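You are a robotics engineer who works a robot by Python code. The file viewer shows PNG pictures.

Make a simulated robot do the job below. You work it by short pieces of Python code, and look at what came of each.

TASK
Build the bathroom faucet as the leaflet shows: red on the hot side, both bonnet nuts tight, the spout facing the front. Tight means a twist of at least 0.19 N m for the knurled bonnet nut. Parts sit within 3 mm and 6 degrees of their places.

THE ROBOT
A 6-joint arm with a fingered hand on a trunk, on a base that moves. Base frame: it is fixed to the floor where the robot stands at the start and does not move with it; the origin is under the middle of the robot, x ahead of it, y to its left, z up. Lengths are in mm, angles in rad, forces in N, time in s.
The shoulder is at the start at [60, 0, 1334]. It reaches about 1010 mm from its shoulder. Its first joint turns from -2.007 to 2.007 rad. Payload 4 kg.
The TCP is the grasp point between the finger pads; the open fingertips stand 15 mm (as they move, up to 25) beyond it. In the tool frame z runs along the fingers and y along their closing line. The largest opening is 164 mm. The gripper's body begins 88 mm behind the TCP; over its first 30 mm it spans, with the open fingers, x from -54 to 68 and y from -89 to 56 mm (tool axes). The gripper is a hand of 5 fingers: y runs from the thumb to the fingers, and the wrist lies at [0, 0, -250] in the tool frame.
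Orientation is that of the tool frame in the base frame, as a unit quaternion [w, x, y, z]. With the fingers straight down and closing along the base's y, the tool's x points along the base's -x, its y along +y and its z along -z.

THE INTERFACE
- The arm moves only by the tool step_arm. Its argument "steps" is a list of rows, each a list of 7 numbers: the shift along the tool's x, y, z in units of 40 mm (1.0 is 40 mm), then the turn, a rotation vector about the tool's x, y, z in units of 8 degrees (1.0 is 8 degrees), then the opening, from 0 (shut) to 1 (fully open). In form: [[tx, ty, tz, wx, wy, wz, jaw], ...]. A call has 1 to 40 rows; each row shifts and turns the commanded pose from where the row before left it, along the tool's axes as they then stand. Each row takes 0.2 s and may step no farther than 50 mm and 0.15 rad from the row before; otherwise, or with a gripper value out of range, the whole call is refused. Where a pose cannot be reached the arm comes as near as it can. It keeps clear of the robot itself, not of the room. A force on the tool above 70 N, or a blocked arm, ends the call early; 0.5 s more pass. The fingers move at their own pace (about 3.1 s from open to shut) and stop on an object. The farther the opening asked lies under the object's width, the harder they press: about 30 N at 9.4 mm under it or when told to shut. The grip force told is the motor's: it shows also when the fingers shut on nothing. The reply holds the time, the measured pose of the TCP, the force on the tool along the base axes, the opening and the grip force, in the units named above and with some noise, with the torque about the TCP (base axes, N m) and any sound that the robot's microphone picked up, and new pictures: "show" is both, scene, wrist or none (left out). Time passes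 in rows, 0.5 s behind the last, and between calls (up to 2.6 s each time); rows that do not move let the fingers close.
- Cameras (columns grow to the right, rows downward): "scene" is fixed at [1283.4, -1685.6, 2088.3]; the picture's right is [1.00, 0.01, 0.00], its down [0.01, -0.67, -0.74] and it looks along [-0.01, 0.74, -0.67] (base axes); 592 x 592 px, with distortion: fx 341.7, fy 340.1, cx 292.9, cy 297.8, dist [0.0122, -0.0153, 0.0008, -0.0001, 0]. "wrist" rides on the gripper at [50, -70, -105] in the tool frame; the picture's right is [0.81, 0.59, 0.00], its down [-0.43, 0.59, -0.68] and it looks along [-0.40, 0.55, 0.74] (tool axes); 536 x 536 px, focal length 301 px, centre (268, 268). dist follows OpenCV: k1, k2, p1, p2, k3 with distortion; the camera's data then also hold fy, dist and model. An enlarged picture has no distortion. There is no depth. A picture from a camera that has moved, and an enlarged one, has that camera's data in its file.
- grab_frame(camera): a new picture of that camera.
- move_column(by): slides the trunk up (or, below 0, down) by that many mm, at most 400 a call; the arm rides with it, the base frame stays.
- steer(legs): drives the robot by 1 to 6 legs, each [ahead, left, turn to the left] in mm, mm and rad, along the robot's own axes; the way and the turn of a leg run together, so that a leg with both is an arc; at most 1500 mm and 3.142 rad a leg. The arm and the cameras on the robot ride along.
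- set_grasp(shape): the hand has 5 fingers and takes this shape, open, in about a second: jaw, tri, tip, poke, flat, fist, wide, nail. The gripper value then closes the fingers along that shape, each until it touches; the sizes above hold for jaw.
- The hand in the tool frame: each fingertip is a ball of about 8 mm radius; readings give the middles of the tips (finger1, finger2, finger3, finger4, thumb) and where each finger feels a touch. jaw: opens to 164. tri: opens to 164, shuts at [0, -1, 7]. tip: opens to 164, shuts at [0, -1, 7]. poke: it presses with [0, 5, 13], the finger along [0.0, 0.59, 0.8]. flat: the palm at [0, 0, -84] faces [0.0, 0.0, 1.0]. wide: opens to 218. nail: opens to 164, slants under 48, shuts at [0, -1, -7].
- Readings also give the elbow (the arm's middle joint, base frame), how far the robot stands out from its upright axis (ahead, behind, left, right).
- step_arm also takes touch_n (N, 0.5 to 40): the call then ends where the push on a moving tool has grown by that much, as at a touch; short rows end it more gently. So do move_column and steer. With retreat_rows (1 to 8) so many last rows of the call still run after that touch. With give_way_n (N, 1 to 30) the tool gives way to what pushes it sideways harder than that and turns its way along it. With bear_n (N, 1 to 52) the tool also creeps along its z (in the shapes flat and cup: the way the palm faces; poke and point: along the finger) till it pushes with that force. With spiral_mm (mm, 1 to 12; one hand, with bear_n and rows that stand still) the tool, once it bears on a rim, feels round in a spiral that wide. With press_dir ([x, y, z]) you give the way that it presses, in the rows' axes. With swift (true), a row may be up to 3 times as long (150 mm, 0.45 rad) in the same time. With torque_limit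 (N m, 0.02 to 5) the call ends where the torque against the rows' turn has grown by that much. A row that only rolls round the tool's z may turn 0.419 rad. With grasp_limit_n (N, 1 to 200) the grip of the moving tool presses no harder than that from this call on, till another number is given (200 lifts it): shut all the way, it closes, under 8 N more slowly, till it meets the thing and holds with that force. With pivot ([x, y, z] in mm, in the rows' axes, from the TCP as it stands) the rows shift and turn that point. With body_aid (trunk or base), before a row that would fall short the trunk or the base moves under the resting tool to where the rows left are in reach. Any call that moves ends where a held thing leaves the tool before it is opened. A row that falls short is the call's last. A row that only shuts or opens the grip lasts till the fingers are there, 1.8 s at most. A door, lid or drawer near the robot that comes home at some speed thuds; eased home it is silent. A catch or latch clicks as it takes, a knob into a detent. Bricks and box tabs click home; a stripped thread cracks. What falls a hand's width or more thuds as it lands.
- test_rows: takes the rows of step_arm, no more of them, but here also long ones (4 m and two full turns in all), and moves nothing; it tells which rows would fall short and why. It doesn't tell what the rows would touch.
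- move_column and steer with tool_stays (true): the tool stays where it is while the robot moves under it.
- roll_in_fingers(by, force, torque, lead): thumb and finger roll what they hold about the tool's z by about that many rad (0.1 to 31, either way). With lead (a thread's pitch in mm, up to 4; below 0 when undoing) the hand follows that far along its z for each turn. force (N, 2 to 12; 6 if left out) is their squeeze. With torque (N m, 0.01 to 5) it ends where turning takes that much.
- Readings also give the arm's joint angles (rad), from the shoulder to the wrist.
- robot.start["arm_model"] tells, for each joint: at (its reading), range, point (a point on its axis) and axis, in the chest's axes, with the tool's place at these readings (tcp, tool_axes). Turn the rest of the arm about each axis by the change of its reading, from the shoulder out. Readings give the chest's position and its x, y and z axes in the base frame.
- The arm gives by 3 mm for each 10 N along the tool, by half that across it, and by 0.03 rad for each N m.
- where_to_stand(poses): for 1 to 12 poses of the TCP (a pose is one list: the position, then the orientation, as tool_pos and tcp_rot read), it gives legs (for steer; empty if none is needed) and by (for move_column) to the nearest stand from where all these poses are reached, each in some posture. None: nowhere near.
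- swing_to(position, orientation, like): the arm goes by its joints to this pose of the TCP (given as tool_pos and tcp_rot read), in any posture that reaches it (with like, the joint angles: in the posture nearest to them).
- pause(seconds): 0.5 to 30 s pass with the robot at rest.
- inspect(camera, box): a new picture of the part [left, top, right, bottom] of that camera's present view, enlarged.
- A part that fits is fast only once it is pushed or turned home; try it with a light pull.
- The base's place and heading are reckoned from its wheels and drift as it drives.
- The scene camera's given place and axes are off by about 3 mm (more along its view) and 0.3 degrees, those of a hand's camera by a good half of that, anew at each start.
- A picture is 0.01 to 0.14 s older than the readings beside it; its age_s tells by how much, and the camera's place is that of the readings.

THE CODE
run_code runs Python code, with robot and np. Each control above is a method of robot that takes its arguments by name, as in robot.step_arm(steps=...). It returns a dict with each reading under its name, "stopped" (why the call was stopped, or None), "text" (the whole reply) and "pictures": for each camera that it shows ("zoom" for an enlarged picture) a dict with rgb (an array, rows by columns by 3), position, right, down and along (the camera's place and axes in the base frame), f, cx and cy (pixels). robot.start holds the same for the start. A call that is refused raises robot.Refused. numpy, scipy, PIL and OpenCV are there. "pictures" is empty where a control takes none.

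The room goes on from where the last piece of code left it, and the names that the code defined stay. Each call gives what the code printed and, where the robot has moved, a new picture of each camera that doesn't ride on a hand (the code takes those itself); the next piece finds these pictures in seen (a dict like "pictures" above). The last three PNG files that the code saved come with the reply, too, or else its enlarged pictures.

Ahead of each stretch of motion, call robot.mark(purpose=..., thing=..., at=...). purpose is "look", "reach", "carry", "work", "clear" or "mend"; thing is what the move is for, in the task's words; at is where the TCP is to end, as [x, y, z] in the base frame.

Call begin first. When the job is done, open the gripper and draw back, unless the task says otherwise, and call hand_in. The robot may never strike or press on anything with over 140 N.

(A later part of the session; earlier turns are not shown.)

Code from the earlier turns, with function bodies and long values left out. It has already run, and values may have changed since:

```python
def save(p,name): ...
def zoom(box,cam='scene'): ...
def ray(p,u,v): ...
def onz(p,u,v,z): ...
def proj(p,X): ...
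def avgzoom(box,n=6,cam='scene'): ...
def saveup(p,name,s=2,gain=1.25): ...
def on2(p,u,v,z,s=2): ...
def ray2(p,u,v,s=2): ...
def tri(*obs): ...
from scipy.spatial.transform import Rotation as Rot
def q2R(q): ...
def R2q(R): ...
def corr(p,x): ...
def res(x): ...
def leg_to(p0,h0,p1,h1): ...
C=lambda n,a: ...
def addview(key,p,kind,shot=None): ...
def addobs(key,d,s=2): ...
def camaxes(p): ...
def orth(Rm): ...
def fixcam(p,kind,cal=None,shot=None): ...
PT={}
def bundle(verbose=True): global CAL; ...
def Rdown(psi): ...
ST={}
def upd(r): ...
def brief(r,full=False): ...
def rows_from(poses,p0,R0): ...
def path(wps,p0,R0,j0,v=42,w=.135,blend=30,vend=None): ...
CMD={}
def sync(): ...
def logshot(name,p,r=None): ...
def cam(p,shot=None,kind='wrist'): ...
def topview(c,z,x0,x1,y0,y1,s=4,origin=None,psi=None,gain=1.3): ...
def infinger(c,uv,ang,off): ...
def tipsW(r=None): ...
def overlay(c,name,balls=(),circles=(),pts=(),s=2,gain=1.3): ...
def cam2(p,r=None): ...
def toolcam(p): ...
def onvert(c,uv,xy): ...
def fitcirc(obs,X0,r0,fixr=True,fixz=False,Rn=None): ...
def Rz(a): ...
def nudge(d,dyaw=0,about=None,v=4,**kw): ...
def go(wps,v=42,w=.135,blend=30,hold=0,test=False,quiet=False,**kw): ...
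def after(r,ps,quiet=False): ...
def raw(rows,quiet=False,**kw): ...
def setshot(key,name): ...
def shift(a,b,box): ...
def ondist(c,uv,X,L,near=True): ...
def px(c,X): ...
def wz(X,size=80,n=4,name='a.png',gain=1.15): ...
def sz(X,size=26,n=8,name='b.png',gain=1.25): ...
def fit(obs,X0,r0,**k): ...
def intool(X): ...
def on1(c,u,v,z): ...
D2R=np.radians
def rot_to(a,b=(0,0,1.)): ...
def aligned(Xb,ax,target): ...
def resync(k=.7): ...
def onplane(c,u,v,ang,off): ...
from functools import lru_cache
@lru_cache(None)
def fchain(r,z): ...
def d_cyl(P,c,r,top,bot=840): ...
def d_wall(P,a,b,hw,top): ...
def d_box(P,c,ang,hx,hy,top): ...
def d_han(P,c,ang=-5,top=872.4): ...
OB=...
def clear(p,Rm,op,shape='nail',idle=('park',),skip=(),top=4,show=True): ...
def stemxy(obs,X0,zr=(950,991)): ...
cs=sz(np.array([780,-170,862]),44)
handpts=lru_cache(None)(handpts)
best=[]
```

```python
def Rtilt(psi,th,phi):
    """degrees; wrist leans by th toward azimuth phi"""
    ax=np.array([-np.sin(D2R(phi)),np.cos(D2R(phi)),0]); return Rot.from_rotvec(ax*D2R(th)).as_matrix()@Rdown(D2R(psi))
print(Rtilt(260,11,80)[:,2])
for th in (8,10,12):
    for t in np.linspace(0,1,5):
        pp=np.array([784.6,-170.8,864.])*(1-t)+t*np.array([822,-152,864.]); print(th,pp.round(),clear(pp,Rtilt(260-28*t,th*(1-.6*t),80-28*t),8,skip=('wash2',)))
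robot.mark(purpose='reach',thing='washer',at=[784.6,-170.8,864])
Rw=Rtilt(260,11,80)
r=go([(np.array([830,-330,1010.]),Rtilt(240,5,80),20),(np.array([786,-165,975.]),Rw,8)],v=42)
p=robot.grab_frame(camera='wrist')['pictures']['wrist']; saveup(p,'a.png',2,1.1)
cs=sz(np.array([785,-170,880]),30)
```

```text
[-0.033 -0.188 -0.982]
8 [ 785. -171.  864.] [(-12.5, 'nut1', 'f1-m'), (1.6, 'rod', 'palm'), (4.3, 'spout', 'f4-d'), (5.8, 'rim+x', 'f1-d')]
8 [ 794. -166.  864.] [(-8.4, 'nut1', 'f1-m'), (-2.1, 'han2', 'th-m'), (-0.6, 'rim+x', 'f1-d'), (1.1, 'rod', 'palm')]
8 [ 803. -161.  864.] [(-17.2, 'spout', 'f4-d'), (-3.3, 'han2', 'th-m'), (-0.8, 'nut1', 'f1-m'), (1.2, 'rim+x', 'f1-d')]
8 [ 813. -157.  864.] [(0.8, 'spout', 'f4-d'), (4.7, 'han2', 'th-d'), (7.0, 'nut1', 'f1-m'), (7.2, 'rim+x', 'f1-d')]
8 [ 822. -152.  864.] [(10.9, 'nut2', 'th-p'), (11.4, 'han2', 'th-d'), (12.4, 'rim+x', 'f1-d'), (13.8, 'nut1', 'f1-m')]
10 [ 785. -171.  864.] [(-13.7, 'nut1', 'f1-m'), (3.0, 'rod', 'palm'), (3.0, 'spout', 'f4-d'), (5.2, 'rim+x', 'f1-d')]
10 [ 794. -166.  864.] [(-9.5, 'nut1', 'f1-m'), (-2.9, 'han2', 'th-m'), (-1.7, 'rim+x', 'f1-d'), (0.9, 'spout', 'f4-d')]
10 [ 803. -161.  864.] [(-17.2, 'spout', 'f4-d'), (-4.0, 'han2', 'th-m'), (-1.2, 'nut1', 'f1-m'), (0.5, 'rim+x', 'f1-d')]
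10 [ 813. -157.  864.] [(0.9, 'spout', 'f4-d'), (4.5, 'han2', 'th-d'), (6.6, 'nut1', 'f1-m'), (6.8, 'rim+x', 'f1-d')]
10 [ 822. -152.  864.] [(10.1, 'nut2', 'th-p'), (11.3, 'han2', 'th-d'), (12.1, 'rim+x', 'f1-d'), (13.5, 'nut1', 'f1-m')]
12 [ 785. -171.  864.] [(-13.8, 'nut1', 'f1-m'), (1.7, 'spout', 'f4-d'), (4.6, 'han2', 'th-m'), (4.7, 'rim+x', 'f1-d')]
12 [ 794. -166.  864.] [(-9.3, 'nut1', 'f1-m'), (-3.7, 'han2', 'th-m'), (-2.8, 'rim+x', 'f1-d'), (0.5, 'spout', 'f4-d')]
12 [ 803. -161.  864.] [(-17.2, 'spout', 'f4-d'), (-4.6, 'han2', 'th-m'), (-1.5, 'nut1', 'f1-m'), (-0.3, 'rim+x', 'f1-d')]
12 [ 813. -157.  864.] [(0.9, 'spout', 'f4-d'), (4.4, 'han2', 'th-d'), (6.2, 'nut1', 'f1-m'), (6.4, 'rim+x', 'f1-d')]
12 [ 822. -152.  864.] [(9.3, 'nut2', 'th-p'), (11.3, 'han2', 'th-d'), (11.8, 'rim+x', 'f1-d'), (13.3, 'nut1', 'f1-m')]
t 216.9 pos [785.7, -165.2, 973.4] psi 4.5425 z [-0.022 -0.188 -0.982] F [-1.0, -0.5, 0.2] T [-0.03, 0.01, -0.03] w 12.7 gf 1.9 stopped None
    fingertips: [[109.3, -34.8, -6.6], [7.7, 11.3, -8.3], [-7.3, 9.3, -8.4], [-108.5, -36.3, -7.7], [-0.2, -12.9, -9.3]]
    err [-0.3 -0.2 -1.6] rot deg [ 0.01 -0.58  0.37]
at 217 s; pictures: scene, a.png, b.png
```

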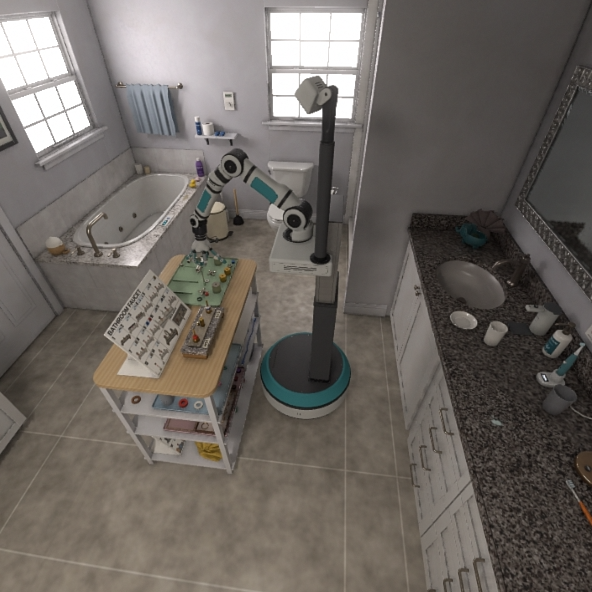

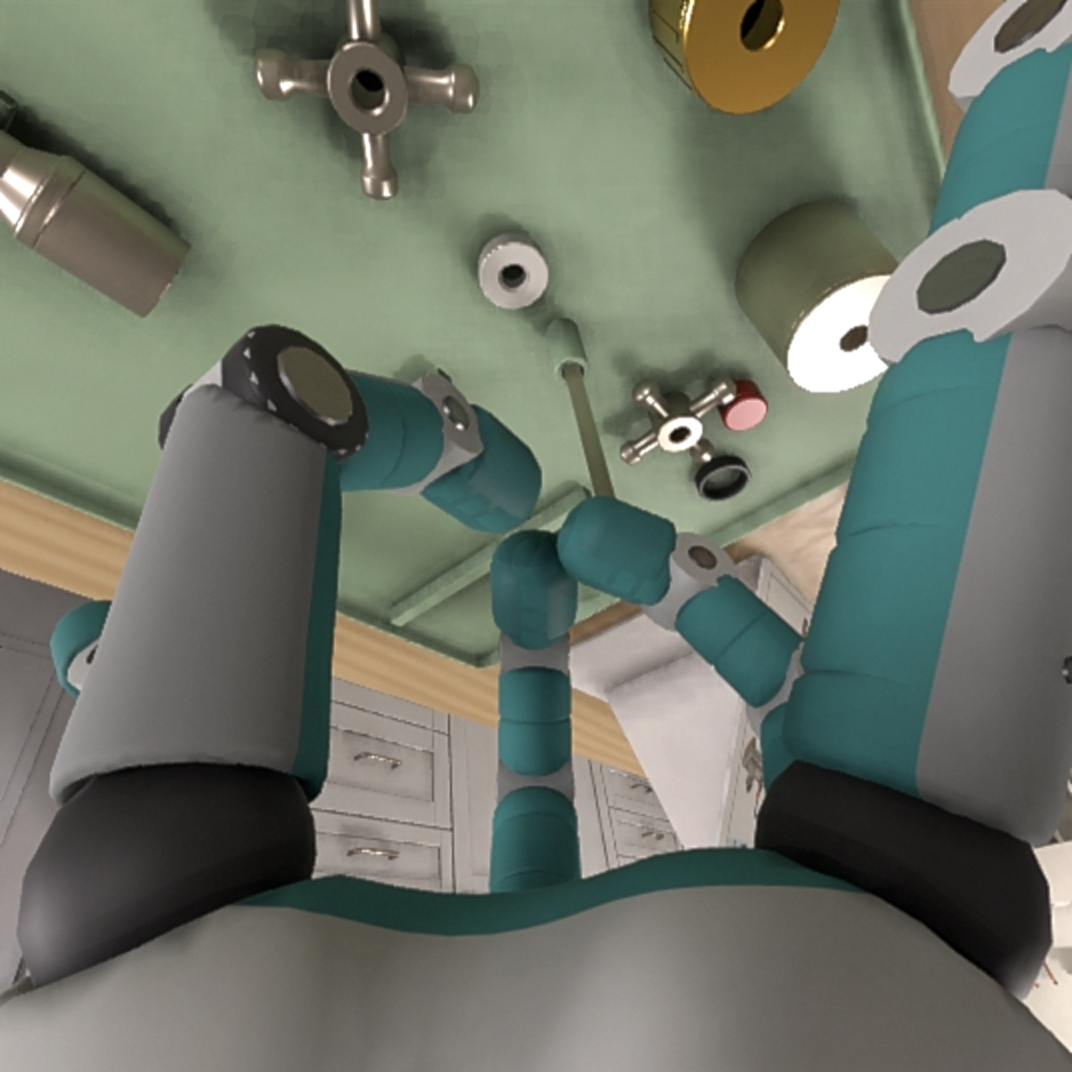

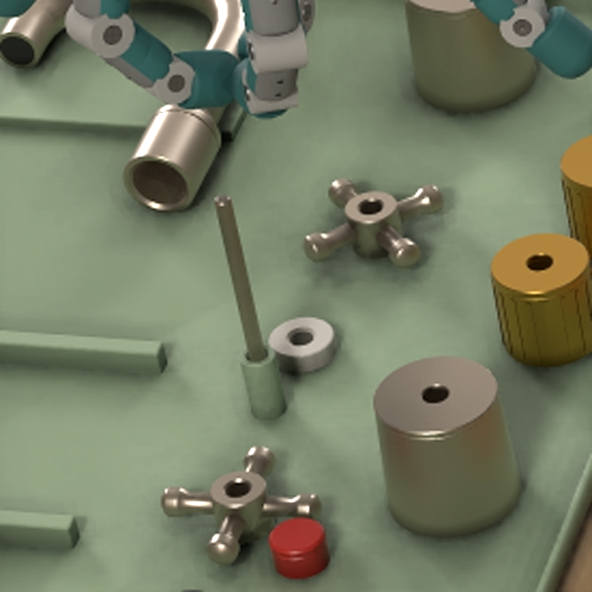

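```python
c=cam(cam2(p))
print('wash2',fit([(c,'c',(513/2,276/2)),(cs,'c',(301,338))],PT['wash2'],11.5))
print('holder top',fit([(c,'c',(571/2,369/2)),(cs,'c',(257,355))],[778,-204,880],6))
print('rod top',onz(cs,223,200,952.1)); 
print('han2',fit([(c,'c',(368/2,90/2)),(cs,'c',(371,206))],PT['han2'],9.5))
for a,b in [((378,183),(317,247)),((462,88),(404,251)),((272,75),(339,191))]: print('knob',fit([(c,'c',(a[0]/2,a[1]/2)),(cs,'c',b)],[800,-104,866],3))
print('rail2',onz(cs,163,342,865),onz(cs,158,351,865),onz(cs,0,332,865),onz(cs,0,341,865))
print('socket',onz(cs,160,180,868),onz(c,190/2,246/2,868),onz(c,145/2,316/2,868),'pad',onz(cs,230,135,862),onz(cs,0,120,862))
print('holder r',np.linalg.norm(onz(cs,250,405,856)-onz(cs,286,405,856))/2)
print(robot.grab_frame(camera='wrist')['text'][:400])
```

```text
wash2 (array([ 785.283, -173.439,  862.83 ]), 11.5, 0.07)
holder top (array([ 779.188, -205.75 ,  880.41 ]), 6, 1.16)
rod top [ 778.96  -206.216  952.1  ]
han2 (array([ 800.544, -106.908,  874.151]), 9.5, 0.29)
knob (array([ 781.157, -122.046,  865.992]), 3, 0.46)
knob (array([ 816.103, -125.277,  866.817]), 3, 1.36)
knob (array([784.75 , -87.764, 866.237]), 3, 3.12)
rail2 [ 735.21  -179.262  865.   ] [ 734.541 -184.615  865.   ] [ 672.989 -174.161  865.   ] [ 674.31  -179.511  865.   ]
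socket [713.196 -83.486 868.   ] [729.165 -89.751 868.   ] [697.028 -88.128 868.   ] pad [731.219 -46.021 862.   ] [638.597 -37.406 862.   ]
holder r 6.662531284669495
taken
at 217 s; pictures: none, as the robot has not moved
```

```python
PT['wash2']=np.array([785.2,-173.0,862.3]); PT['rodtop']=np.array([779.1,-205.8,952.1]); PT['han2']=np.array([800.3,-106,873.])
OB['rod']=lambda P:np.minimum(d_cyl(P,PT['rodtop'],2.7,952.1),d_cyl(P,PT['rodtop'],6.3,880.4))
OB['rail2']=lambda P:d_wall(P,(732,-182),(600,-170),3,865)
OB['han2']=lambda P:d_han(P,PT['han2'],40,873)
def d_caps(P,a,b,r):
    a=np.array(a,float);b=np.array(b,float);d=b-a;t=np.clip((P-a)@d/(d@d),0,1); return np.linalg.norm(P-a-t[:,None]*d,axis=1)-r
OB['spout']=lambda P:np.minimum.reduce([d_caps(P,(713.5,-78,870),(717,-50,870),17),d_caps(P,(717,-50,870),(722,30,870),10),d_box(P,np.array([672.,10]),D2R(-6),65,52,862)])
def seat(xy,Rm,op,zs,shape='nail'):
    """TCP whose lowest active tip rests on height zs, with the tips' middle over xy"""
    r=op/2+8; z=-7.5 if shape=='nail' else 7
    T=np.array([[r*np.sin(D2R(a)),r*np.cos(D2R(a)),z] for a in (180,36,-36)])@Rm.T
    mid=Rm@np.array([0,0,z+8]); return np.array([xy[0]-mid[0],xy[1]-mid[1],zs+8-T[:,2].min()])
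W2=PT['wash2']; cand=[]
for psi in range(24,356,4):
    for th,phi in [(t_,f_) for t_ in (7,10) for f_ in (50,80,110)]:
        Rm=Rtilt(psi,th,phi); c0=clear(seat(W2,Rm,10,862.3),Rm,10,skip=('wash2',),top=2)
        if c0[0][0]>1: cand.append((c0[0][0],psi,th,phi,c0))
cand.sort(reverse=True)
for c_ in cand[:25]: print(c_)
ends=[]
for x in range(750,845,4):
    for y in range(-200,-120,4):
        if np.hypot(x-W2[0],y-W2[1])>50: continue
        for psi in range(24,356,6):
            v=clear([x,y,854.5],Rdown(D2R(psi)),30,top=1,skip=('wash2',))[0][0]
            if v>2.5: ends.append((round(float(np.hypot(x-W2[0],y-W2[1]))),v,x,y,psi))
ends.sort(); print(ends)
```

```text
(3.8, 36, 10, 80, [(3.8, 'rod', 'palm'), (6.6, 'han2', 'f2-m')])
(3.3, 36, 10, 50, [(3.3, 'rod', 'palm'), (5.0, 'slv1', 'f4-m')])
(3.0, 344, 10, 80, [(3.0, 'rod', 'palm'), (5.6, 'han2', 'f1-m')])
(3.0, 336, 10, 50, [(3.0, 'rod', 'palm'), (5.6, 'nut1', 'f2-p')])
(3.0, 40, 10, 110, [(3.0, 'rod', 'palm'), (4.3, 'slv1', 'f4-d')])
(2.9, 340, 10, 50, [(2.9, 'rod', 'palm'), (6.9, 'nut1', 'f2-p')])
(2.9, 328, 10, 110, [(2.9, 'rod', 'palm'), (10.0, 'han2', 'f1-m')])
(2.9, 184, 10, 110, [(2.9, 'rod', 'palm'), (4.3, 'slv1', 'f1-d')])
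(2.9, 180, 10, 110, [(2.9, 'rod', 'palm'), (6.7, 'han2', 'f4-m')])
(2.9, 172, 10, 80, [(2.9, 'rod', 'palm'), (3.5, 'han2', 'f4-m')])
(2.8, 348, 10, 80, [(2.8, 'rod', 'palm'), (7.2, 'han2', 'f1-m')])
(2.8, 36, 10, 110, [(2.8, 'rod', 'palm'), (7.2, 'han2', 'f2-m')])
(2.7, 324, 10, 50, [(2.7, 'rod', 'palm'), (4.2, 'han2', 'f1-m')])
(2.7, 180, 10, 50, [(2.7, 'rod', 'palm'), (4.2, 'han2', 'f4-m')])
(2.7, 176, 10, 80, [(2.7, 'han2', 'f4-m'), (3.0, 'rod', 'palm')])
(2.6, 340, 10, 110, [(2.6, 'rod', 'palm'), (6.4, 'han2', 'f1-m')])
(2.6, 340, 10, 80, [(2.6, 'rod', 'palm'), (6.0, 'han2', 'f1-m')])
(2.6, 336, 10, 110, [(2.6, 'rod', 'palm'), (8.4, 'han2', 'f1-m')])
(2.6, 332, 10, 80, [(2.6, 'rod', 'palm'), (9.3, 'nut1', 'f2-p')])
(2.6, 332, 10, 50, [(2.6, 'rod', 'palm'), (4.9, 'nut1', 'f2-p')])
(2.6, 328, 10, 50, [(2.6, 'rod', 'palm'), (4.8, 'nut1', 'f2-p')])
(2.6, 180, 10, 80, [(2.6, 'rod', 'palm'), (4.1, 'han2', 'f4-m')])
(2.5, 332, 10, 110, [(2.5, 'rod', 'palm'), (11.8, 'han2', 'f1-m')])
(2.4, 336, 10, 80, [(2.4, 'rod', 'palm'), (8.2, 'han2', 'f1-m')])
(2.4, 328, 10, 80, [(2.4, 'rod', 'palm'), (7.5, 'han2', 'f1-m')])
[(33, 3.3, 782, -140, 318), (33, 3.4, 782, -140, 174), (35, 2.6, 774, -140, 150), (35, 4.0, 774, -140, 294), (36, 4.8, 770, -140, 150), (36, 4.8, 770, -140, 294), (36, 5.1, 770, -140, 144), (36, 5.1, 770, -140, 288), (37, 2.6, 762, -144, 138), (37, 2.6, 762, -144, 150), (37, 2.6, 762, -144, 294), (37, 2.7, 762, -144, 144), (37, 2.7, 762, -144, 288), (38, 5.4, 766, -140, 144), (38, 5.4, 766, -140, 288), (38, 6.0, 766, -140, 150), (38, 6.0, 766, -140, 294), (39, 3.6, 774, -136, 144), (39, 3.6, 774, -136, 288), (39, 4.5, 818, -152, 234), (39, 5.1, 774, -136, 150), (39, 5.1, 774, -136, 294), (40, 3.5, 770, -136, 300), (40, 3.6, 758, -144, 138), (40, 3.6, 758, -144, 150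), (40, 3.6, 758, -144, 294), (40, 4.3, 758, -144, 144), (40, 4.6, 762, -140, 288), (40, 5.4, 762, -140, 138), (40, 6.3, 762, -140, 150), (40, 6.3, 762, -140, 294), (40, 6.4, 762, -140, 144), (40, 7.0, 770, -136, 144), (40, 7.0, 770, -136, 288), (40, 8.2, 770, -136, 150), (40, 8.7, 770, -136, 294), (41, 3.0, 818, -148, 234), (41, 3.7, 822, -156, 228), (41, 3.7, 822, -156, 240), (41, 4.1, 822, -156, 234), (42, 2.6, 822, -152, 228), (42, 3.0, 778, -132, 144), (42, 3.0, 778, -132, 288), (42, 3.2, 766, -136, 300), (42, 3.2, 822, -152, 240), (42, 3.3, 778, -132, 150), (42, 3.9, 778, -132, 294), (42, 4.4, 766, -136, 138), (42, 4.4, 766, -136, 282), (42, 6.1, 822, -152, 234), (42, 8.4, 766, -136, 150), (42, 8.4, 766, -136, 294), (42, 8.9, 766, -136, 288), (42, 9.4, 766, -136, 144), (43, 2.6, 750, -148, 156), (43, 2.7, 750, -148, 150), (43, 2.8, 774, -132, 300), (43, 3.2, 750, -148, 132), (43, 3.2, 750, -148, 144), (43, 3.2, 750, -148, 312), (43, 3.2, 758, -140, 150), (43, 3.2, 758, -140, 294), (43, 3.3, 750, -148, 138), (43, 3.3, 750, -148, 318), (43, 3.5, 754, -144, 312), (43, 3.8, 754, -144, 132), (43, 4.0, 826, -160, 240), (43, 4.2, 826, -160, 234), (43, 5.0, 754, -144, 144), (43, 5.4, 754, -144, 138), (43, 5.8, 774, -132, 144), (43, 5.8, 774, -132, 288), (43, 6.6, 758, -140, 144), (43, 7.0, 774, -132, 150), (43, 7.0, 774, -132, 294), (43, 7.4, 758, -140, 138), (44, 2.7, 822, -148, 240), (44, 3.4, 826, -156, 234), (44, 3.7, 770, -132, 156), (44, 4.3, 770, -132, 138), (44, 4.3, 770, -132, 282), (44, 5.0, 762, -136, 150), (44, 5.0, 762, -136, 294), (44, 5.1, 762, -136, 288), (44, 5.8, 822, -148, 234), (44, 5.9, 770, -132, 300), (44, 7.2, 826, -156, 240), (44, 7.6, 762, -136, 138), (44, 8.9, 770, -132, 144), (44, 8.9, 770, -132, 288), (44, 9.0, 762, -136, 144), (44, 10.2, 770,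 -132, 150), (44, 10.2, 770, -132, 294), (45, 3.4, 754, -140, 144), (45, 3.7, 766, -132, 156), (45, 3.7, 766, -132, 300), (45, 4.2, 754, -140, 132), (45, 4.2, 782, -128, 294), (45, 6.6, 766, -132, 282), (45, 7.1, 766, -132, 138), (45, 7.3, 754, -140, 138), (45, 7.6, 766, -132, 150), (45, 7.6, 766, -132, 294), (45, 9.8, 766, -132, 288), (45, 10.7, 766, -132, 144), (46, 2.7, 750, -144, 318), (46, 2.8, 826, -152, 234), (46, 3.2, 750, -144, 312), (46, 3.2, 830, -164, 234), (46, 3.6, 778, -128, 300), (46, 4.1, 778, -128, 150), (46, 4.7, 774, -128, 138), (46, 4.7, 774, -128, 282), (46, 4.9, 778, -128, 144), (46, 4.9, 778, -128, 288), (46, 5.4, 758, -136, 144), (46, 5.5, 750, -144, 138), (46, 5.7, 774, -128, 300), (46, 6.6, 750, -144, 132), (46, 6.7, 778, -128, 294), (46, 7.2, 826, -152, 240), (46, 8.0, 774, -128, 150), (46, 8.5, 774, -128, 144), (46, 8.5, 774, -128, 288), (46, 8.7, 774, -128, 294), (46, 9.8, 758, -136, 138), (47, 3.1, 830, -160, 240), (47, 3.7, 762, -132, 282), (47, 3.9, 762, -132, 150), (47, 3.9, 762, -132, 294), (47, 4.1, 770, -128, 156), (47, 5.3, 822, -144, 234), (47, 5.4, 770, -128, 300), (47, 6.4, 762, -132, 288), (47, 6.6, 770, -128, 150), (47, 6.6, 770, -128, 294), (47, 7.5, 770, -128, 138), (47, 7.5, 770, -128, 282), (47, 7.9, 770, -128, 144), (47, 7.9, 770, -128, 288), (47, 8.2, 762, -132, 144), (47, 9.2, 762, -132, 138), (48, 2.6, 826, -148, 234), (48, 3.1, 750, -140, 318), (48, 3.5, 750, -140, 126), (48, 3.8, 750, -140, 138), (48, 4.1, 830, -156, 240), (48, 4.1, 830, -156, 246), (48, 5.0, 754, -136, 132), (48, 6.1, 754, -136, 138), (48, 6.7, 826, -148, 240), (48, 8.1, 750, -140, 132), (49, 2.7, 758, -132, 132), (49, 2.9, 766, -128, 156), (49, 2.9, 766, -128, 300), (49, 2.9, 834, -168, 270), (49, 3.1, 758, -132, 288), (49, 3.6, 830, -152, 246), (49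, 3.8, 830, -152, 240), (49, 4.4, 822, -140, 234), (49, 4.5, 758, -132, 144), (49, 5.3, 766, -128, 150), (49, 5.3, 766, -128, 294), (49, 6.9, 766, -128, 144), (49, 6.9, 766, -128, 288), (49, 7.8, 766, -128, 138), (49, 8.5, 766, -128, 282), (49, 9.0, 758, -132, 138), (50, 3.6, 778, -124, 144), (50, 3.6, 778, -124, 288), (50, 3.6, 834, -164, 270), (50, 4.4, 778, -124, 150), (50, 4.4, 778, -124, 294)]
at 217 s; pictures: none, as the robot has not moved
```

```python
def pathclear(poses,op,n=6,**k):
    out=[]
    for (a,Ra),(b,Rb) in zip(poses[:-1],poses[1:]):
        w=[]
        for t in np.linspace(0,1,n):
            Rm=Ra@Rot.from_rotvec(t*Rot.from_matrix(Ra.T@Rb).as_rotvec()).as_matrix(); w.append(clear(a*(1-t)+b*t,Rm,op,top=1,**k)[0]+(round(float(t),2),))
        out.append(min(w))
    return out
res2=[]
for p0_ in (324,328,332):
  for ph in (80,110):
    R0=Rtilt(p0_,11,ph); a=seat(W2,R0,10,862.3)
    for mid in [(778,-156),(774,-157),(781,-154),(770,-158)]:
      for pm in (306,312,318,324):
        Rm=Rtilt(pm,9,ph); m=seat(mid,Rm,10,862.3)
        for p1_ in (294,300):
            R1=Rtilt(p1_,3,ph); b=seat((768,-137),R1,10,862.3)
            w=pathclear([(a,R0),(m,Rm),(b,R1)],10,skip=('wash2',)); res2.append((min(w)[0],p0_,ph,mid,pm,p1_,w))
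res2.sort(key=lambda t:-t[0])
for t in res2[:6]: print(t)
R0=Rtilt(res2[0][1],11,res2[0][2]); a=seat(W2,R0,10,862.3); print(a,pathclear([(a+[0,0,105],R0),(a+[0,0,10],R0)],10,n=20,skip=('wash2',)))
print(robot.pause.__doc__ if hasattr(robot.pause,'__doc__') else '')
```

```text
(-2.8, 324, 80, (781, -154), 324, 300, [(2.4, 'rod', 'f3-m', 0.0), (-2.8, 'rod', 'f3-p', 0.4)])
(-2.8, 328, 80, (781, -154), 324, 300, [(3.3, 'rod', 'palm', 0.0), (-2.8, 'rod', 'f3-p', 0.4)])
(-2.8, 332, 80, (781, -154), 324, 300, [(3.5, 'rod', 'palm', 0.0), (-2.8, 'rod', 'f3-p', 0.4)])
(-4.2, 324, 80, (781, -154), 324, 294, [(2.4, 'rod', 'f3-m', 0.0), (-4.2, 'rod', 'f3-p', 0.4)])
(-4.2, 324, 110, (781, -154), 324, 300, [(1.4, 'rod', 'f3-m', 0.0), (-4.2, 'rod', 'f3-p', 0.4)])
(-4.2, 328, 80, (781, -154), 324, 294, [(3.3, 'rod', 'palm', 0.0), (-4.2, 'rod', 'f3-p', 0.4)])
[ 785.217 -172.906  864.025] [(5.4, 'rod', 'f3-m', 0.42)]
None
at 217 s; pictures: none, as the robot has not moved
```

```python
res2=[]
for x in range(770,800,3):
  for y in (-146,-144,-142,-140):
    if OB['han2'](np.array([[x,y,862.]]))[0]<13: continue
    for p1_ in range(309,346,3):
        v=clear([x,y,854.5],Rdown(D2R(p1_)),29,top=2,skip=('wash2',))
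        if v[0][0]<1: continue
        R0=Rtilt(330,11,85); a=seat(W2,R0,10,862.3); R1=Rtilt(p1_,4,85); b=seat((x,y),R1,10,862.3)
        w=pathclear([(a,R0),(b,R1)],10,skip=('wash2',),n=8); res2.append((min(v[0][0],w[0][0]),x,y,p1_,v,w))
res2.sort(key=lambda t:-t[0])
for t in res2[:10]: print(t)
```

```text
(2.4, 776, -142, 324, [(2.4, 'han2', 'f2-m'), (2.4, 'rod', 'palm')], [(3.1, 'slv2', 'f1-d', 1.0)])
(2.4, 779, -142, 321, [(2.4, 'rod', 'palm'), (5.0, 'han2', 'f2-d')], [(3.4, 'han2', 'th-d', 1.0)])
(2.2, 779, -140, 321, [(3.0, 'han2', 'f2-d'), (3.4, 'slv2', 'f1-d')], [(2.2, 'han2', 'th-d', 1.0)])
(2.1, 779, -142, 324, [(2.1, 'rod', 'palm'), (3.1, 'han2', 'f2-d')], [(2.7, 'slv2', 'f1-d', 1.0)])
(2.1, 782, -142, 324, [(2.3, 'rod', 'palm'), (3.1, 'han2', 'f2-d')], [(2.1, 'han2', 'th-d', 1.0)])
(1.4, 782, -142, 321, [(2.2, 'rod', 'palm'), (4.8, 'han2', 'th-d')], [(1.4, 'han2', 'th-d', 1.0)])
(1.3, 797, -146, 336, [(1.3, 'rod', 'palm'), (2.5, 'han2', 'th-d')], [(2.4, 'han2', 'th-d', 1.0)])
(1.3, 797, -146, 339, [(1.3, 'rod', 'palm'), (2.2, 'han2', 'f2-d')], [(2.1, 'han2', 'f2-d', 1.0)])
(1.2, 782, -142, 327, [(1.2, 'han2', 'f2-d'), (1.9, 'slv2', 'f1-d')], [(1.4, 'slv2', 'f1-d', 1.0)])
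(1.2, 785, -144, 324, [(1.2, 'rod', 'palm'), (4.0, 'han2', 'th-d')], [(2.0, 'han2', 'th-d', 1.0)])
at 217 s; pictures: none, as the robot has not moved
```

```python
R0=Rtilt(330,11,85); a=seat(W2,R0,10,862.3)
print(pathclear([(a+[0,2,100],R0),(a+[0,0,10],R0)],10,n=20,skip=('wash2',)))
r=go([(a+[0,2,102],R0,10),(a+[0,0,12],R0,10)],v=25,blend=8,grasp_limit_n=9)
cw=wz(W2,130)
cs=sz(np.array([785,-180,910]),30)
```

```text
[(8.5, 'rod', 'f3-d', 1.0)]
t 219.4 pos [783.6, -170.9, 965.2] psi 5.6615 z [ 0.006 -0.174 -0.985] F [0.5, -0.6, -0.3] T [0.01, 0.01, 0.02] w 9.8 gf 0.1 stopped None
    fingertips: [[109.3, -34.8, -6.6], [8.3, 10.3, -7.3], [-7.5, 11.5, -7.1], [-108.9, -34.5, -6.9], [-0.2, -12.5, -7.9]]
    out of reach, approached as far as the arm can: row 10 (row 10: joint 6 at its end (1 is at the shoulder); short by 2.0 mm and 0.087 rad)
    err [-1.6  2.  89.2] rot deg [ 0.92 -2.38 -5.83]
at 219 s; pictures: scene, a.png, b.png
```

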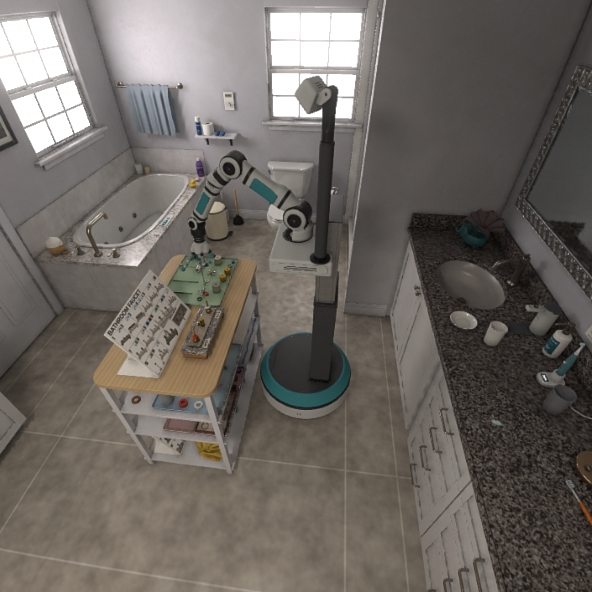

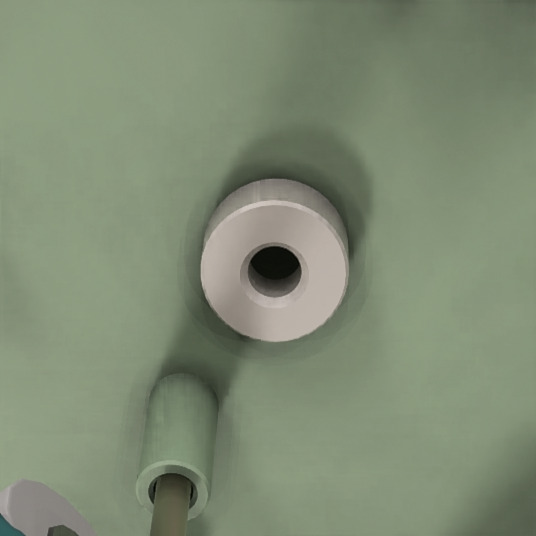

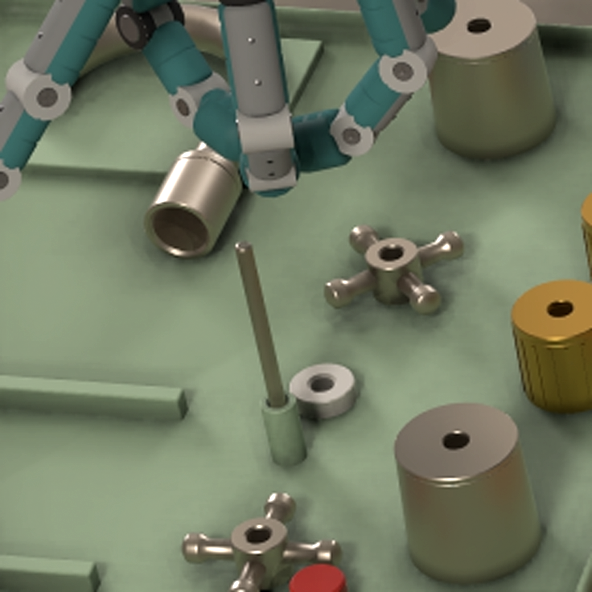

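```python
print(ST['r']['text'])
sync()
print(fit([(cw,'e',[(347,272),(275,341),(275,204),(202,272)]),(cs,'c',(321,384))],W2,11.5))
for psi,ph in [(322,85),(322,70),(322,55),(320,70),(320,55)]:
    R0=Rtilt(psi,11,ph); a=seat(W2+[1,0,0],R0,10,862.3)
    print(psi,ph,clear(a,R0,10,skip=('wash2',)),pathclear([(a+[0,2,100],R0),(a+[0,0,10],R0)],10,n=20,skip=('wash2',)))
    go([(a+[0,0,80],R0,10),(a,R0,10)],test=True)
```

```text
t: 219.4
tool_pos: [783.6, -170.9, 965.2]
tcp_rot: [0.079, 0.888, 0.452, -0.037]
wrist_force: [0.5, -0.6, -0.3]
wrist_torque: [0.01, 0.01, 0.02]
grip_width: 9.8
finger_force: 0.1
shape: nail
fingertips: [[109.3, -34.8, -6.6], [8.3, 10.3, -7.3], [-7.5, 11.5, -7.1], [-108.9, -34.5, -6.9], [-0.2, -12.5, -7.9]]
joint angles: [0.154, 0.862, 0.0, 1.719, 0.286, 0.63, -3.014]
elbow: [1025.5, -191.7, 1534.1]
out of reach, approached as far as the arm can: row 10 (row 10: joint 6 at its end (1 is at the shoulder); short by 2.0 mm and 0.087 rad)
joints allow a turn about the tool's z of: [5.934, 0.0]
trunk travel left (down, up): [-862.0, 128.0]
robot x, y, heading: [1364.7, -276.2, 3.03]
stands out: [689.0, 310.0, 309.0, 308.0]
chest position: [1363.7, -274.6, 1334.1]
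chest axes: [[-0.9941, 0.1082, -0.0019], [-0.1082, -0.9941, -0.0005], [-0.0019, -0.0003, 1.0]]
(array([ 786.305, -173.334,  863.375]), 11.5, 2.04)
322 85 [(2.1, 'rod', 'f3-m'), (2.8, 'han2', 'f1-m'), (10.8, 'nut1', 'f2-p'), (31.3, 'rail2', 'th-m')] [(5.0, 'rod', 'f3-m', 0.79)]
5 rows would fall short: row 5 (row 5: joint 6 at its end (1 is at the shoulder); short by 10.0 mm and 0.035 rad; another posture of the arm reaches the last pose; with body_aid the robot looks for a place from which the rows are in reach)
fingertips at the last pose, as now bent (base frame): [[825.0, -67.0, 850.0], [798.0, -173.0, 872.0], [790.0, -185.0, 874.0], [691.0, -236.0, 885.0], [776.0, -165.0, 871.0]]
322 70 [(1.9, 'han2', 'f1-m'), (2.5, 'rod', 'f3-m'), (7.3, 'nut1', 'f2-p'), (30.7, 'slv1', 'f3-p')] [(5.7, 'rod', 'f3-m', 1.0)]
5 rows would fall short: row 2 (row 2: joint 6 at its end (1 is at the shoulder); short by 10.0 mm and 0.035 rad; another posture of the arm reaches the last pose; with body_aid the robot looks for a place from which the rows are in reach)
fingertips at the last pose, as now bent (base frame): [[825.0, -67.0, 849.0], [799.0, -173.0, 871.0], [790.0, -186.0, 873.0], [692.0, -236.0, 888.0], [776.0, -165.0, 871.0]]
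322 55 [(2.4, 'han2', 'f1-m'), (3.0, 'rod', 'f3-m'), (5.0, 'nut1', 'f2-p'), (28.1, 'slv1', 'f3-p')] [(6.4, 'rod', 'f3-m', 0.79)]
5 rows would fall short: row 2 (row 2: joint 6 at its end (1 is at the shoulder); short by 11.0 mm and 0.052 rad; another posture of the arm reaches the last pose; with body_aid the robot looks for a place from which the rows are in reach)
fingertips at the last pose, as now bent (base frame): [[825.0, -67.0, 850.0], [799.0, -173.0, 871.0], [791.0, -186.0, 873.0], [693.0, -236.0, 892.0], [777.0, -165.0, 872.0]]
320 70 [(1.4, 'rod', 'f3-m'), (1.7, 'han2', 'f1-m'), (8.0, 'nut1', 'f2-p'), (31.8, 'han1', 'f3-m')] [(4.6, 'rod', 'f3-m', 0.79)]
5 rows would fall short: row 3 (row 3: joint 6 at its end (1 is at the shoulder); short by 12.0 mm and 0.035 rad; another posture of the arm reaches the last pose; with body_aid the robot looks for a place from which the rows are in reach)
fingertips at the last pose, as now bent (base frame): [[829.0, -69.0, 849.0], [799.0, -174.0, 871.0], [790.0, -186.0, 873.0], [690.0, -232.0, 888.0], [777.0, -164.0, 871.0]]
320 55 [(1.8, 'rod', 'f3-m'), (2.2, 'han2', 'f1-m'), (5.7, 'nut1', 'f2-p'), (29.4, 'slv1', 'f3-p')] [(5.2, 'rod', 'f3-m', 0.84)]
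5 rows would fall short: row 3 (row 3: joint 6 at its end (1 is at the shoulder); short by 37.0 mm and 0.035 rad; another posture of the arm reaches the last pose; with body_aid the robot looks for a place from which the rows are in reach)
fingertips at the last pose, as now bent (base frame): [[829.0, -69.0, 850.0], [799.0, -174.0, 871.0], [790.0, -186.0, 873.0], [691.0, -232.0, 891.0], [777.0, -164.0, 872.0]]
at 219 s; pictures: scene
```

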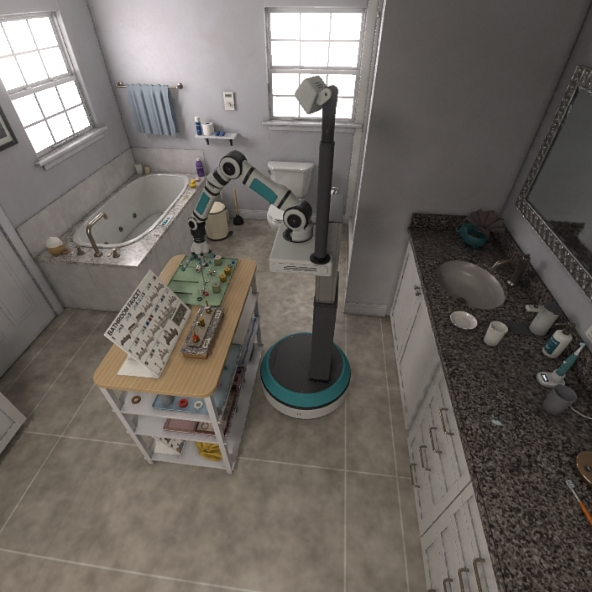

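```python
W2=np.array([785.8,-173.2,862.3]); PT['wash2']=W2
OB['floor']=lambda P:P[:,2]-854.+(0.5)
OP=54; rt=OP/2+8
def onefinger(xy,psi,k):
    a=D2R(psi+(180,36,-36)[k]); return np.array([xy[0]-rt*np.cos(a),xy[1]-rt*np.sin(a),876.])
ends=[((770,-133),291),((822,-154),234)]
res2=[]
for k in range(3):
  for psi in range(150,322,4):
    Rm=Rdown(D2R(psi)); a=onefinger(W2,psi,k); c0=clear(a,Rm,OP,skip=('wash2','floor'),top=1)[0]
    if c0[0]<1.5: continue
    d0=pathclear([(a+[0,0,95],Rm),(a,Rm)],OP,n=8,skip=('wash2','floor'))[0]
    if d0[0]<1.5: continue
    for e_,pe in ends:
      for dp in (-20,-10,0,10,20):
        if psi+dp>320: continue
        b=onefinger(e_,psi+dp,k); w=pathclear([(a,Rm),(b,Rdown(D2R(psi+dp)))],OP,skip=('wash2','floor'))[0]
        res2.append((min(w[0],d0[0]),k,psi,dp,e_,a.round(),w,d0))
res2.sort(key=lambda t:-t[0])
for t in res2[:25]: print(t)
```

```text
(2.3, 1, 282, -10, (770, -133), array([ 760., -150.,  876.]), (2.3, 'han2', 'f2-d', 1.0), (3.3, 'rail2', 'f3-d', 1.0))
(2.3, 1, 286, -20, (770, -133), array([ 758., -152.,  876.]), (2.3, 'han2', 'f2-d', 1.0), (4.2, 'rail2', 'f3-d', 1.0))
(2.3, 1, 286, -10, (770, -133), array([ 758., -152.,  876.]), (2.3, 'han2', 'f2-d', 1.0), (4.2, 'rail2', 'f3-d', 1.0))
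(2.3, 1, 290, -20, (770, -133), array([ 757., -154.,  876.]), (2.3, 'han2', 'f2-d', 1.0), (5.6, 'rail2', 'f3-d', 1.0))
(2.3, 1, 294, -20, (770, -133), array([ 755., -156.,  876.]), (2.3, 'han2', 'f2-d', 1.0), (7.6, 'rail2', 'f3-d', 1.0))
(2.3, 2, 222, 0, (770, -133), array([ 821., -170.,  876.]), (2.3, 'han2', 'f3-d', 1.0), (2.8, 'nut1', 'th-m', 1.0))
(2.3, 2, 230, -10, (770, -133), array([ 820., -165.,  876.]), (2.3, 'han2', 'f3-d', 1.0), (9.5, 'rod', 'palm', 1.0))
(2.3, 2, 234, -10, (770, -133), array([ 819., -162.,  876.]), (2.3, 'han2', 'f3-d', 1.0), (10.0, 'rod', 'palm', 1.0))
(2.3, 2, 238, -20, (770, -133), array([ 818., -160.,  876.]), (2.3, 'han2', 'f3-d', 1.0), (7.7, 'han2', 'th-d', 1.0))
(2.3, 2, 242, -20, (770, -133), array([ 817., -158.,  876.]), (2.3, 'han2', 'f3-d', 1.0), (2.6, 'spout', 'f4-d', 1.0))
(1.8, 0, 194, -20, (822, -154), array([ 752., -182.,  876.]), (1.8, 'rod', 'f1-p', 0.4), (2.1, 'rail2', 'f3-d', 1.0))
(1.8, 2, 226, 0, (770, -133), array([ 820., -167.,  876.]), (1.8, 'han2', 'th-d', 1.0), (8.4, 'nut1', 'th-m', 1.0))
(1.7, 0, 190, -10, (822, -154), array([ 751., -179.,  876.]), (1.7, 'rod', 'f1-p', 0.4), (6.5, 'rail2', 'f3-d', 1.0))
(1.5, 1, 310, 10, (770, -133), array([ 752., -165.,  876.]), (1.5, 'han2', 'f2-d', 1.0), (7.9, 'rod', 'palm', 1.0))
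(1.4, 0, 158, 20, (770, -133), array([ 753., -160.,  876.]), (1.4, 'han2', 'th-d', 1.0), (2.1, 'rail2', 'f2-d', 1.0))
(1.3, 2, 226, -10, (770, -133), array([ 820., -167.,  876.]), (1.3, 'rod', 'f2-p', 0.8), (8.4, 'nut1', 'th-m', 1.0))
(1.1, 2, 234, -20, (770, -133), array([ 819., -162.,  876.]), (1.1, 'rod', 'f2-p', 0.8), (10.0, 'rod', 'palm', 1.0))
(0.8, 0, 154, 20, (770, -133), array([ 754., -158.,  876.]), (0.8, 'spout', 'f3-d', 1.0), (6.5, 'rail2', 'f2-d', 1.0))
(0.8, 1, 298, 20, (770, -133), array([ 754., -158.,  876.]), (0.8, 'spout', 'th-d', 1.0), (8.7, 'rod', 'palm', 1.0))
(0.8, 1, 318, 0, (770, -133), array([ 751., -170.,  876.]), (0.8, 'spout', 'th-d', 1.0), (5.4, 'rod', 'f3-d', 1.0))
(0.3, 1, 298, -20, (770, -133), array([ 754., -158.,  876.]), (0.3, 'spout', 'th-d', 1.0), (8.7, 'rod', 'palm', 1.0))
(0.1, 1, 282, -20, (770, -133), array([ 760., -150.,  876.]), (0.1, 'nut2', 'f1-d', 0.8), (3.3, 'rail2', 'f3-d', 1.0))
(-0.5, 2, 238, -10, (770, -133), array([ 818., -160.,  876.]), (-0.5, 'han2', 'th-d', 1.0), (7.7, 'han2', 'th-d', 1.0))
(-0.7, 2, 234, -20, (822, -154), array([ 819., -162.,  876.]), (-0.7, 'nut1', 'th-d', 0.8), (10.0, 'rod', 'palm', 1.0))
(-1.1, 0, 186, -10, (822, -154), array([ 751., -177.,  876.]), (-1.1, 'rail2', 'f2-d', 0.4), (7.4, 'rod', 'f1-p', 1.0))
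at 219 s; pictures: none, as the robot has not moved
```

```python
E2=(767,-135)
for psi,dp in [(294,-20),(294,-10),(292,-14),(296,-12),(290,-10)]:
    a=onefinger(W2,psi,1); b=onefinger(E2,psi+dp,1)
    print(psi,dp,pathclear([(a+[0,0,95],Rdown(D2R(psi))),(a,Rdown(D2R(psi))),(b,Rdown(D2R(psi+dp)))],OP,n=8,skip=('wash2','floor')))
print(clear([*E2,854.5],Rdown(D2R(291)),30,skip=('wash2','floor')))
psi=294; a=onefinger(W2,psi,1)
robot.mark(purpose='reach',thing='washer',at=[float(v) for v in a])
r=go([(a+[3,-2,98],Rdown(D2R(psi+2)),OP),(a+[0,0,60],Rdown(D2R(psi)),OP),(a+[0,0,10],Rdown(D2R(psi)),OP)],v=22,blend=10)
print(tipsW().round(1))
cw=wz(W2,130)
cs=sz(np.array([775,-165,890]),30)
```

```text
294 -20 [(7.6, 'rail2', 'f3-d', 1.0), (1.5, 'rail2', 'f3-d', 0.29)]
294 -10 [(7.6, 'rail2', 'f3-d', 1.0), (-8.3, 'spout', 'th-d', 1.0)]
292 -14 [(6.6, 'rail2', 'f3-d', 1.0), (-2.3, 'spout', 'th-d', 1.0)]
296 -12 [(8.7, 'rail2', 'f3-d', 1.0), (-8.3, 'spout', 'th-d', 1.0)]
290 -10 [(5.6, 'rail2', 'f3-d', 1.0), (-4.4, 'spout', 'th-d', 1.0)]
[(10.7, 'rod', 'palm'), (11.0, 'han2', 'th-d'), (11.2, 'spout', 'th-m'), (12.0, 'rail2', 'f3-m')]
t 221.9 pos [754.2, -156.2, 885.3] psi 5.1315 z [-0.     0.002 -1.   ] F [0.6, -0.6, 0.2] T [0.02, -0.01, 0.01] w 51.4 gf 0.0 stopped None
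    fingertips: [[109.3, -34.8, -6.6], [19.9, 27.8, -3.8], [-21.4, 28.0, -5.0], [-108.9, -34.5, -6.9], [-0.5, -34.4, -4.5]]
    err [-1.3 -0.5 -0.7] rot deg [0.11 0.02 0.01]
[[ 839.9  -79.9  892. ]
 [ 783.7 -173.5  889.1]
 [ 746.  -190.5  890.2]
 [ 640.7 -169.   892.2]
 [ 739.7 -125.   889.9]]
at 222 s; pictures: scene, a.png, b.png
```

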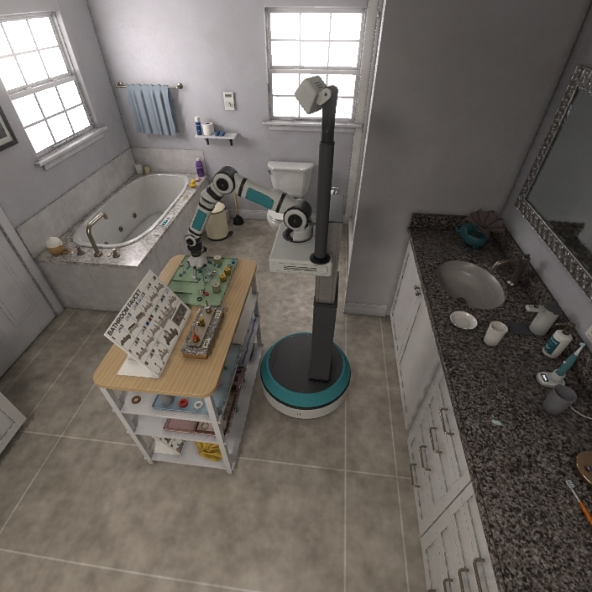

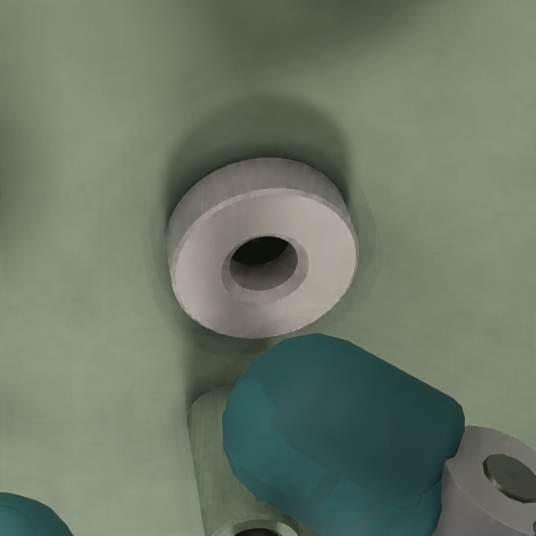

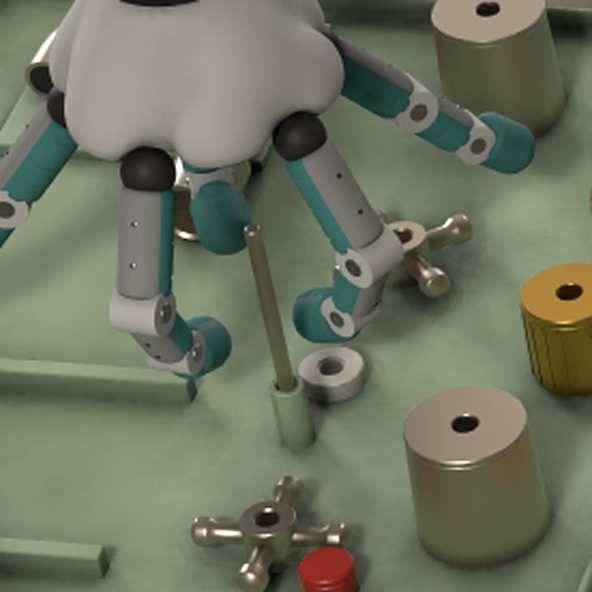

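```python
X,r_,e=fit([(cw,'e',[(357,255),(255,338),(272,190),(171,270),(325,312),(205,212)]),(cs,'c',(331,365))],W2,11.5); print(X,e)
X,r_,e=fit([(cw,'e',[(357,255),(255,338),(272,190),(171,270),(325,312),(205,212)])],[785,-173,861.8],11.5,fixz=True); print(X,e)
def handpts(op,shape='nail',idle=('park',)):
    r=round(op/2+8,1); z=7 if shape!='nail' else round(float(np.clip(-7+(op-48)*.7,-7,7)),1)
    out=[]
    def add(ang,r,z,name):
        P=fchain(r,z); e=np.array([np.sin(D2R(ang)),np.cos(D2R(ang)),0])
        for i,rad in enumerate((10.5,9.5,8.3)):
            for t in np.linspace(0,1,9):
                q=P[i]+(P[i+1]-P[i])*t; out.append((e*q[0]+[0,0,q[1]],rad if not(i==2 and t>.7) else 8,name+'-'+'pmd'[i]))
    for a,n in ((180,'th'),(36,'f2'),(-36,'f3')): add(a,r,z,n)
    for a,n in ((108,'f1'),(-108,'f4')):
        if shape=='jaw': add(a,r,z,n); continue
        if 'park' in idle: add(a,118,-11,n); add(a,114,-7,n)
        if 'creep' in idle: add(a,94,5,n+'c')
    for rr in (0,12,24,36,47):
        for a in np.arange(0,360,12): out.append((np.array([rr*np.cos(D2R(a)),rr*np.sin(D2R(a)),-96.]),12,'palm'))
    for t in np.linspace(0,1,6): out.append((np.array([25,-35,-150.])*(1-t)+t*np.array([54,-76,-118.]),16,'cam'))
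    return np.array([o[0] for o in out]),np.array([o[1] for o in out]),[o[2] for o in out]
handpts=lru_cache(None)(handpts)
res2=[]
for OP in (62,66,70):
  rt=OP/2+8; zt=float(np.clip(-7+(OP-48)*.7,-7,7))
  for psi in range(280,304,3):
    for dp in (0,-8,-14,-20,-26,-32):
      for e_ in [(767,-135),(764,-138),(770,-137)]:
        a=onefinger(W2,psi,1); b=onefinger(e_,psi+dp,1); a[2]=b[2]=869+zt
        w=pathclear([(ST['p'],ST['R']),(a+[0,0,8],Rdown(D2R(psi))),(a,Rdown(D2R(psi))),(b,Rdown(D2R(psi+dp)))],OP,n=7,skip=('wash2','floor'))
        res2.append((min(w)[0],OP,psi,dp,e_,w))
res2.sort(key=lambda t:-t[0])
for t in res2[:10]: print(t)
```

```text
[ 785.104 -172.121  863.316] 1.07
[ 785.257 -173.261  861.8  ] 2.0
(-0.7, 62, 283, -20, (770, -137), [(5.5, 'rail2', 'f3-d', 1.0), (-0.6, 'rail2', 'f3-d', 1.0), (-0.7, 'rail2', 'f3-d', 0.17)])
(-0.8, 62, 283, -20, (767, -135), [(5.5, 'rail2', 'f3-d', 1.0), (-0.6, 'rail2', 'f3-d', 1.0), (-0.8, 'rail2', 'f3-d', 0.17)])
(-0.9, 62, 283, -14, (770, -137), [(5.5, 'rail2', 'f3-d', 1.0), (-0.6, 'rail2', 'f3-d', 1.0), (-0.9, 'rail2', 'f3-d', 0.17)])
(-0.9, 62, 283, -26, (764, -138), [(5.5, 'rail2', 'f3-d', 1.0), (-0.6, 'rail2', 'f3-d', 1.0), (-0.9, 'rail2', 'f3-d', 0.17)])
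(-0.9, 62, 295, -26, (770, -137), [(9.8, 'rail2', 'f3-d', 1.0), (5.8, 'rail2', 'f3-d', 1.0), (-0.9, 'rail2', 'f3-d', 0.17)])
(-1.0, 62, 280, -8, (767, -135), [(4.3, 'nut2', 'f1-d', 1.0), (-1.0, 'rail2', 'f3-d', 1.0), (-1.0, 'rail2', 'f3-d', 0.0)])
(-1.0, 62, 280, -8, (770, -137), [(4.3, 'nut2', 'f1-d', 1.0), (-1.0, 'rail2', 'f3-d', 1.0), (-1.0, 'rail2', 'f3-d', 0.0)])
(-1.0, 62, 280, -14, (767, -135), [(4.3, 'nut2', 'f1-d', 1.0), (-1.0, 'rail2', 'f3-d', 1.0), (-1.0, 'rail2', 'f3-d', 0.0)])
(-1.0, 62, 280, -14, (764, -138), [(4.3, 'nut2', 'f1-d', 1.0), (-1.0, 'rail2', 'f3-d', 1.0), (-1.0, 'rail2', 'f3-d', 0.0)])
(-1.0, 62, 280, -14, (770, -137), [(4.3, 'nut2', 'f1-d', 1.0), (-1.0, 'rail2', 'f3-d', 1.0), (-1.0, 'rail2', 'f3-d', 0.0)])
at 222 s; pictures: none, as the robot has not moved
```

```python
W2=np.array([785.2,-172.8,862.])
def f2on(xy,Rm,OP,z=869.3):
    zt=float(np.clip(-7+(OP-48)*.7,-7,7)); rt=OP/2+8
    return np.array([xy[0],xy[1],z])-Rm@np.array([rt*np.sin(D2R(36)),rt*np.cos(D2R(36)),zt])
res2=[]
for OP in (62,68):
 for th,dphi in [(5,90),(7,90),(6,110),(5,70),(7,120)]:
  for psi in range(283,304,4):
    for dp in (0,-10,-20,-30):
      for e_ in [(767,-135),(770,-137)]:
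        Ra=Rtilt(psi,th,psi+dphi); Rb=Rtilt(psi+dp,th,psi+dp+dphi); a=f2on(W2,Ra,OP); b=f2on(e_,Rb,OP)
        w=pathclear([(ST['p'],ST['R']),(a+[0,0,8],Ra),(a,Ra),(b,Rb)],OP,n=6,skip=('wash2',))
        res2.append((min(w)[0],OP,th,dphi,psi,dp,e_,w))
res2.sort(key=lambda t:-t[0])
for t in res2[:10]: print(t)
```

```text
(3.5, 62, 7, 90, 283, -10, (770, -137), [(9.2, 'nut2', 'f1-d', 1.0), (3.5, 'rail2', 'f3-d', 1.0), (3.5, 'rail2', 'f3-d', 0.0)])
(3.5, 62, 7, 90, 283, -20, (767, -135), [(9.2, 'nut2', 'f1-d', 1.0), (3.5, 'rail2', 'f3-d', 1.0), (3.5, 'rail2', 'f3-d', 0.0)])
(3.3, 62, 7, 90, 287, -20, (770, -137), [(11.4, 'rail2', 'f3-d', 1.0), (4.4, 'rail2', 'f3-d', 1.0), (3.3, 'rail2', 'f3-d', 0.2)])
(3.2, 62, 7, 90, 287, -20, (767, -135), [(11.4, 'rail2', 'f3-d', 1.0), (4.4, 'rail2', 'f3-d', 1.0), (3.2, 'rail2', 'f3-d', 0.2)])
(3.0, 62, 7, 90, 295, -30, (770, -137), [(9.6, 'han2', 'f1-d', 1.0), (4.9, 'han2', 'f1-d', 1.0), (3.0, 'rail2', 'f3-d', 0.2)])
(2.9, 62, 7, 90, 291, -20, (770, -137), [(12.4, 'rail2', 'f3-d', 1.0), (6.0, 'rail2', 'f3-d', 1.0), (2.9, 'rail2', 'f3-d', 0.2)])
(2.8, 62, 7, 90, 295, -30, (767, -135), [(9.6, 'han2', 'f1-d', 1.0), (4.9, 'han2', 'f1-d', 1.0), (2.8, 'rail2', 'f3-d', 0.2)])
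(2.8, 62, 7, 120, 283, -20, (767, -135), [(9.6, 'nut2', 'f1-d', 1.0), (2.8, 'rail2', 'f3-d', 1.0), (2.8, 'rail2', 'f3-d', 0.0)])
(2.8, 62, 7, 120, 283, -20, (770, -137), [(9.6, 'nut2', 'f1-d', 1.0), (2.8, 'rail2', 'f3-d', 1.0), (2.8, 'rail2', 'f3-d', 0.0)])
(2.7, 62, 7, 90, 291, -20, (767, -135), [(12.4, 'rail2', 'f3-d', 1.0), (6.0, 'rail2', 'f3-d', 1.0), (2.7, 'rail2', 'f3-d', 0.2)])
at 222 s; pictures: none, as the robot has not moved
```

```python
OP=65; Ra=Rtilt(286,6,16); a=f2on(W2,Ra,OP); print(a)
r=go([(a+[0,0,9],Ra,OP)],v=5,w=.05,hold=1)
print(tipsW().round(1))
cw=wz(W2,130)
```

```text
[ 753.903 -147.689  876.661]
t 223.5 pos [752.6, -148.7, 885.8] psi 4.9916 z [-0.103 -0.029 -0.994] F [1.0, -0.1, 0.5] T [-0.02, 0.0, 0.05] w 63.2 gf 0.0 stopped None
    fingertips: [[109.3, -34.8, -6.6], [24.4, 32.9, 1.8], [-23.6, 33.0, 1.8], [-108.9, -34.5, -6.9], [-0.7, -40.1, 1.6]]
    err [-1.3 -1.   0.1] rot deg [ 0.01  0.14 -0.  ]
[[ 848.2  -85.1  880.7]
 [ 784.8 -173.7  881.4]
 [ 739.  -186.9  886.5]
 [ 639.7 -145.2  904.3]
 [ 740.7 -110.4  884.3]]
at 223 s; pictures: scene, a.png
```

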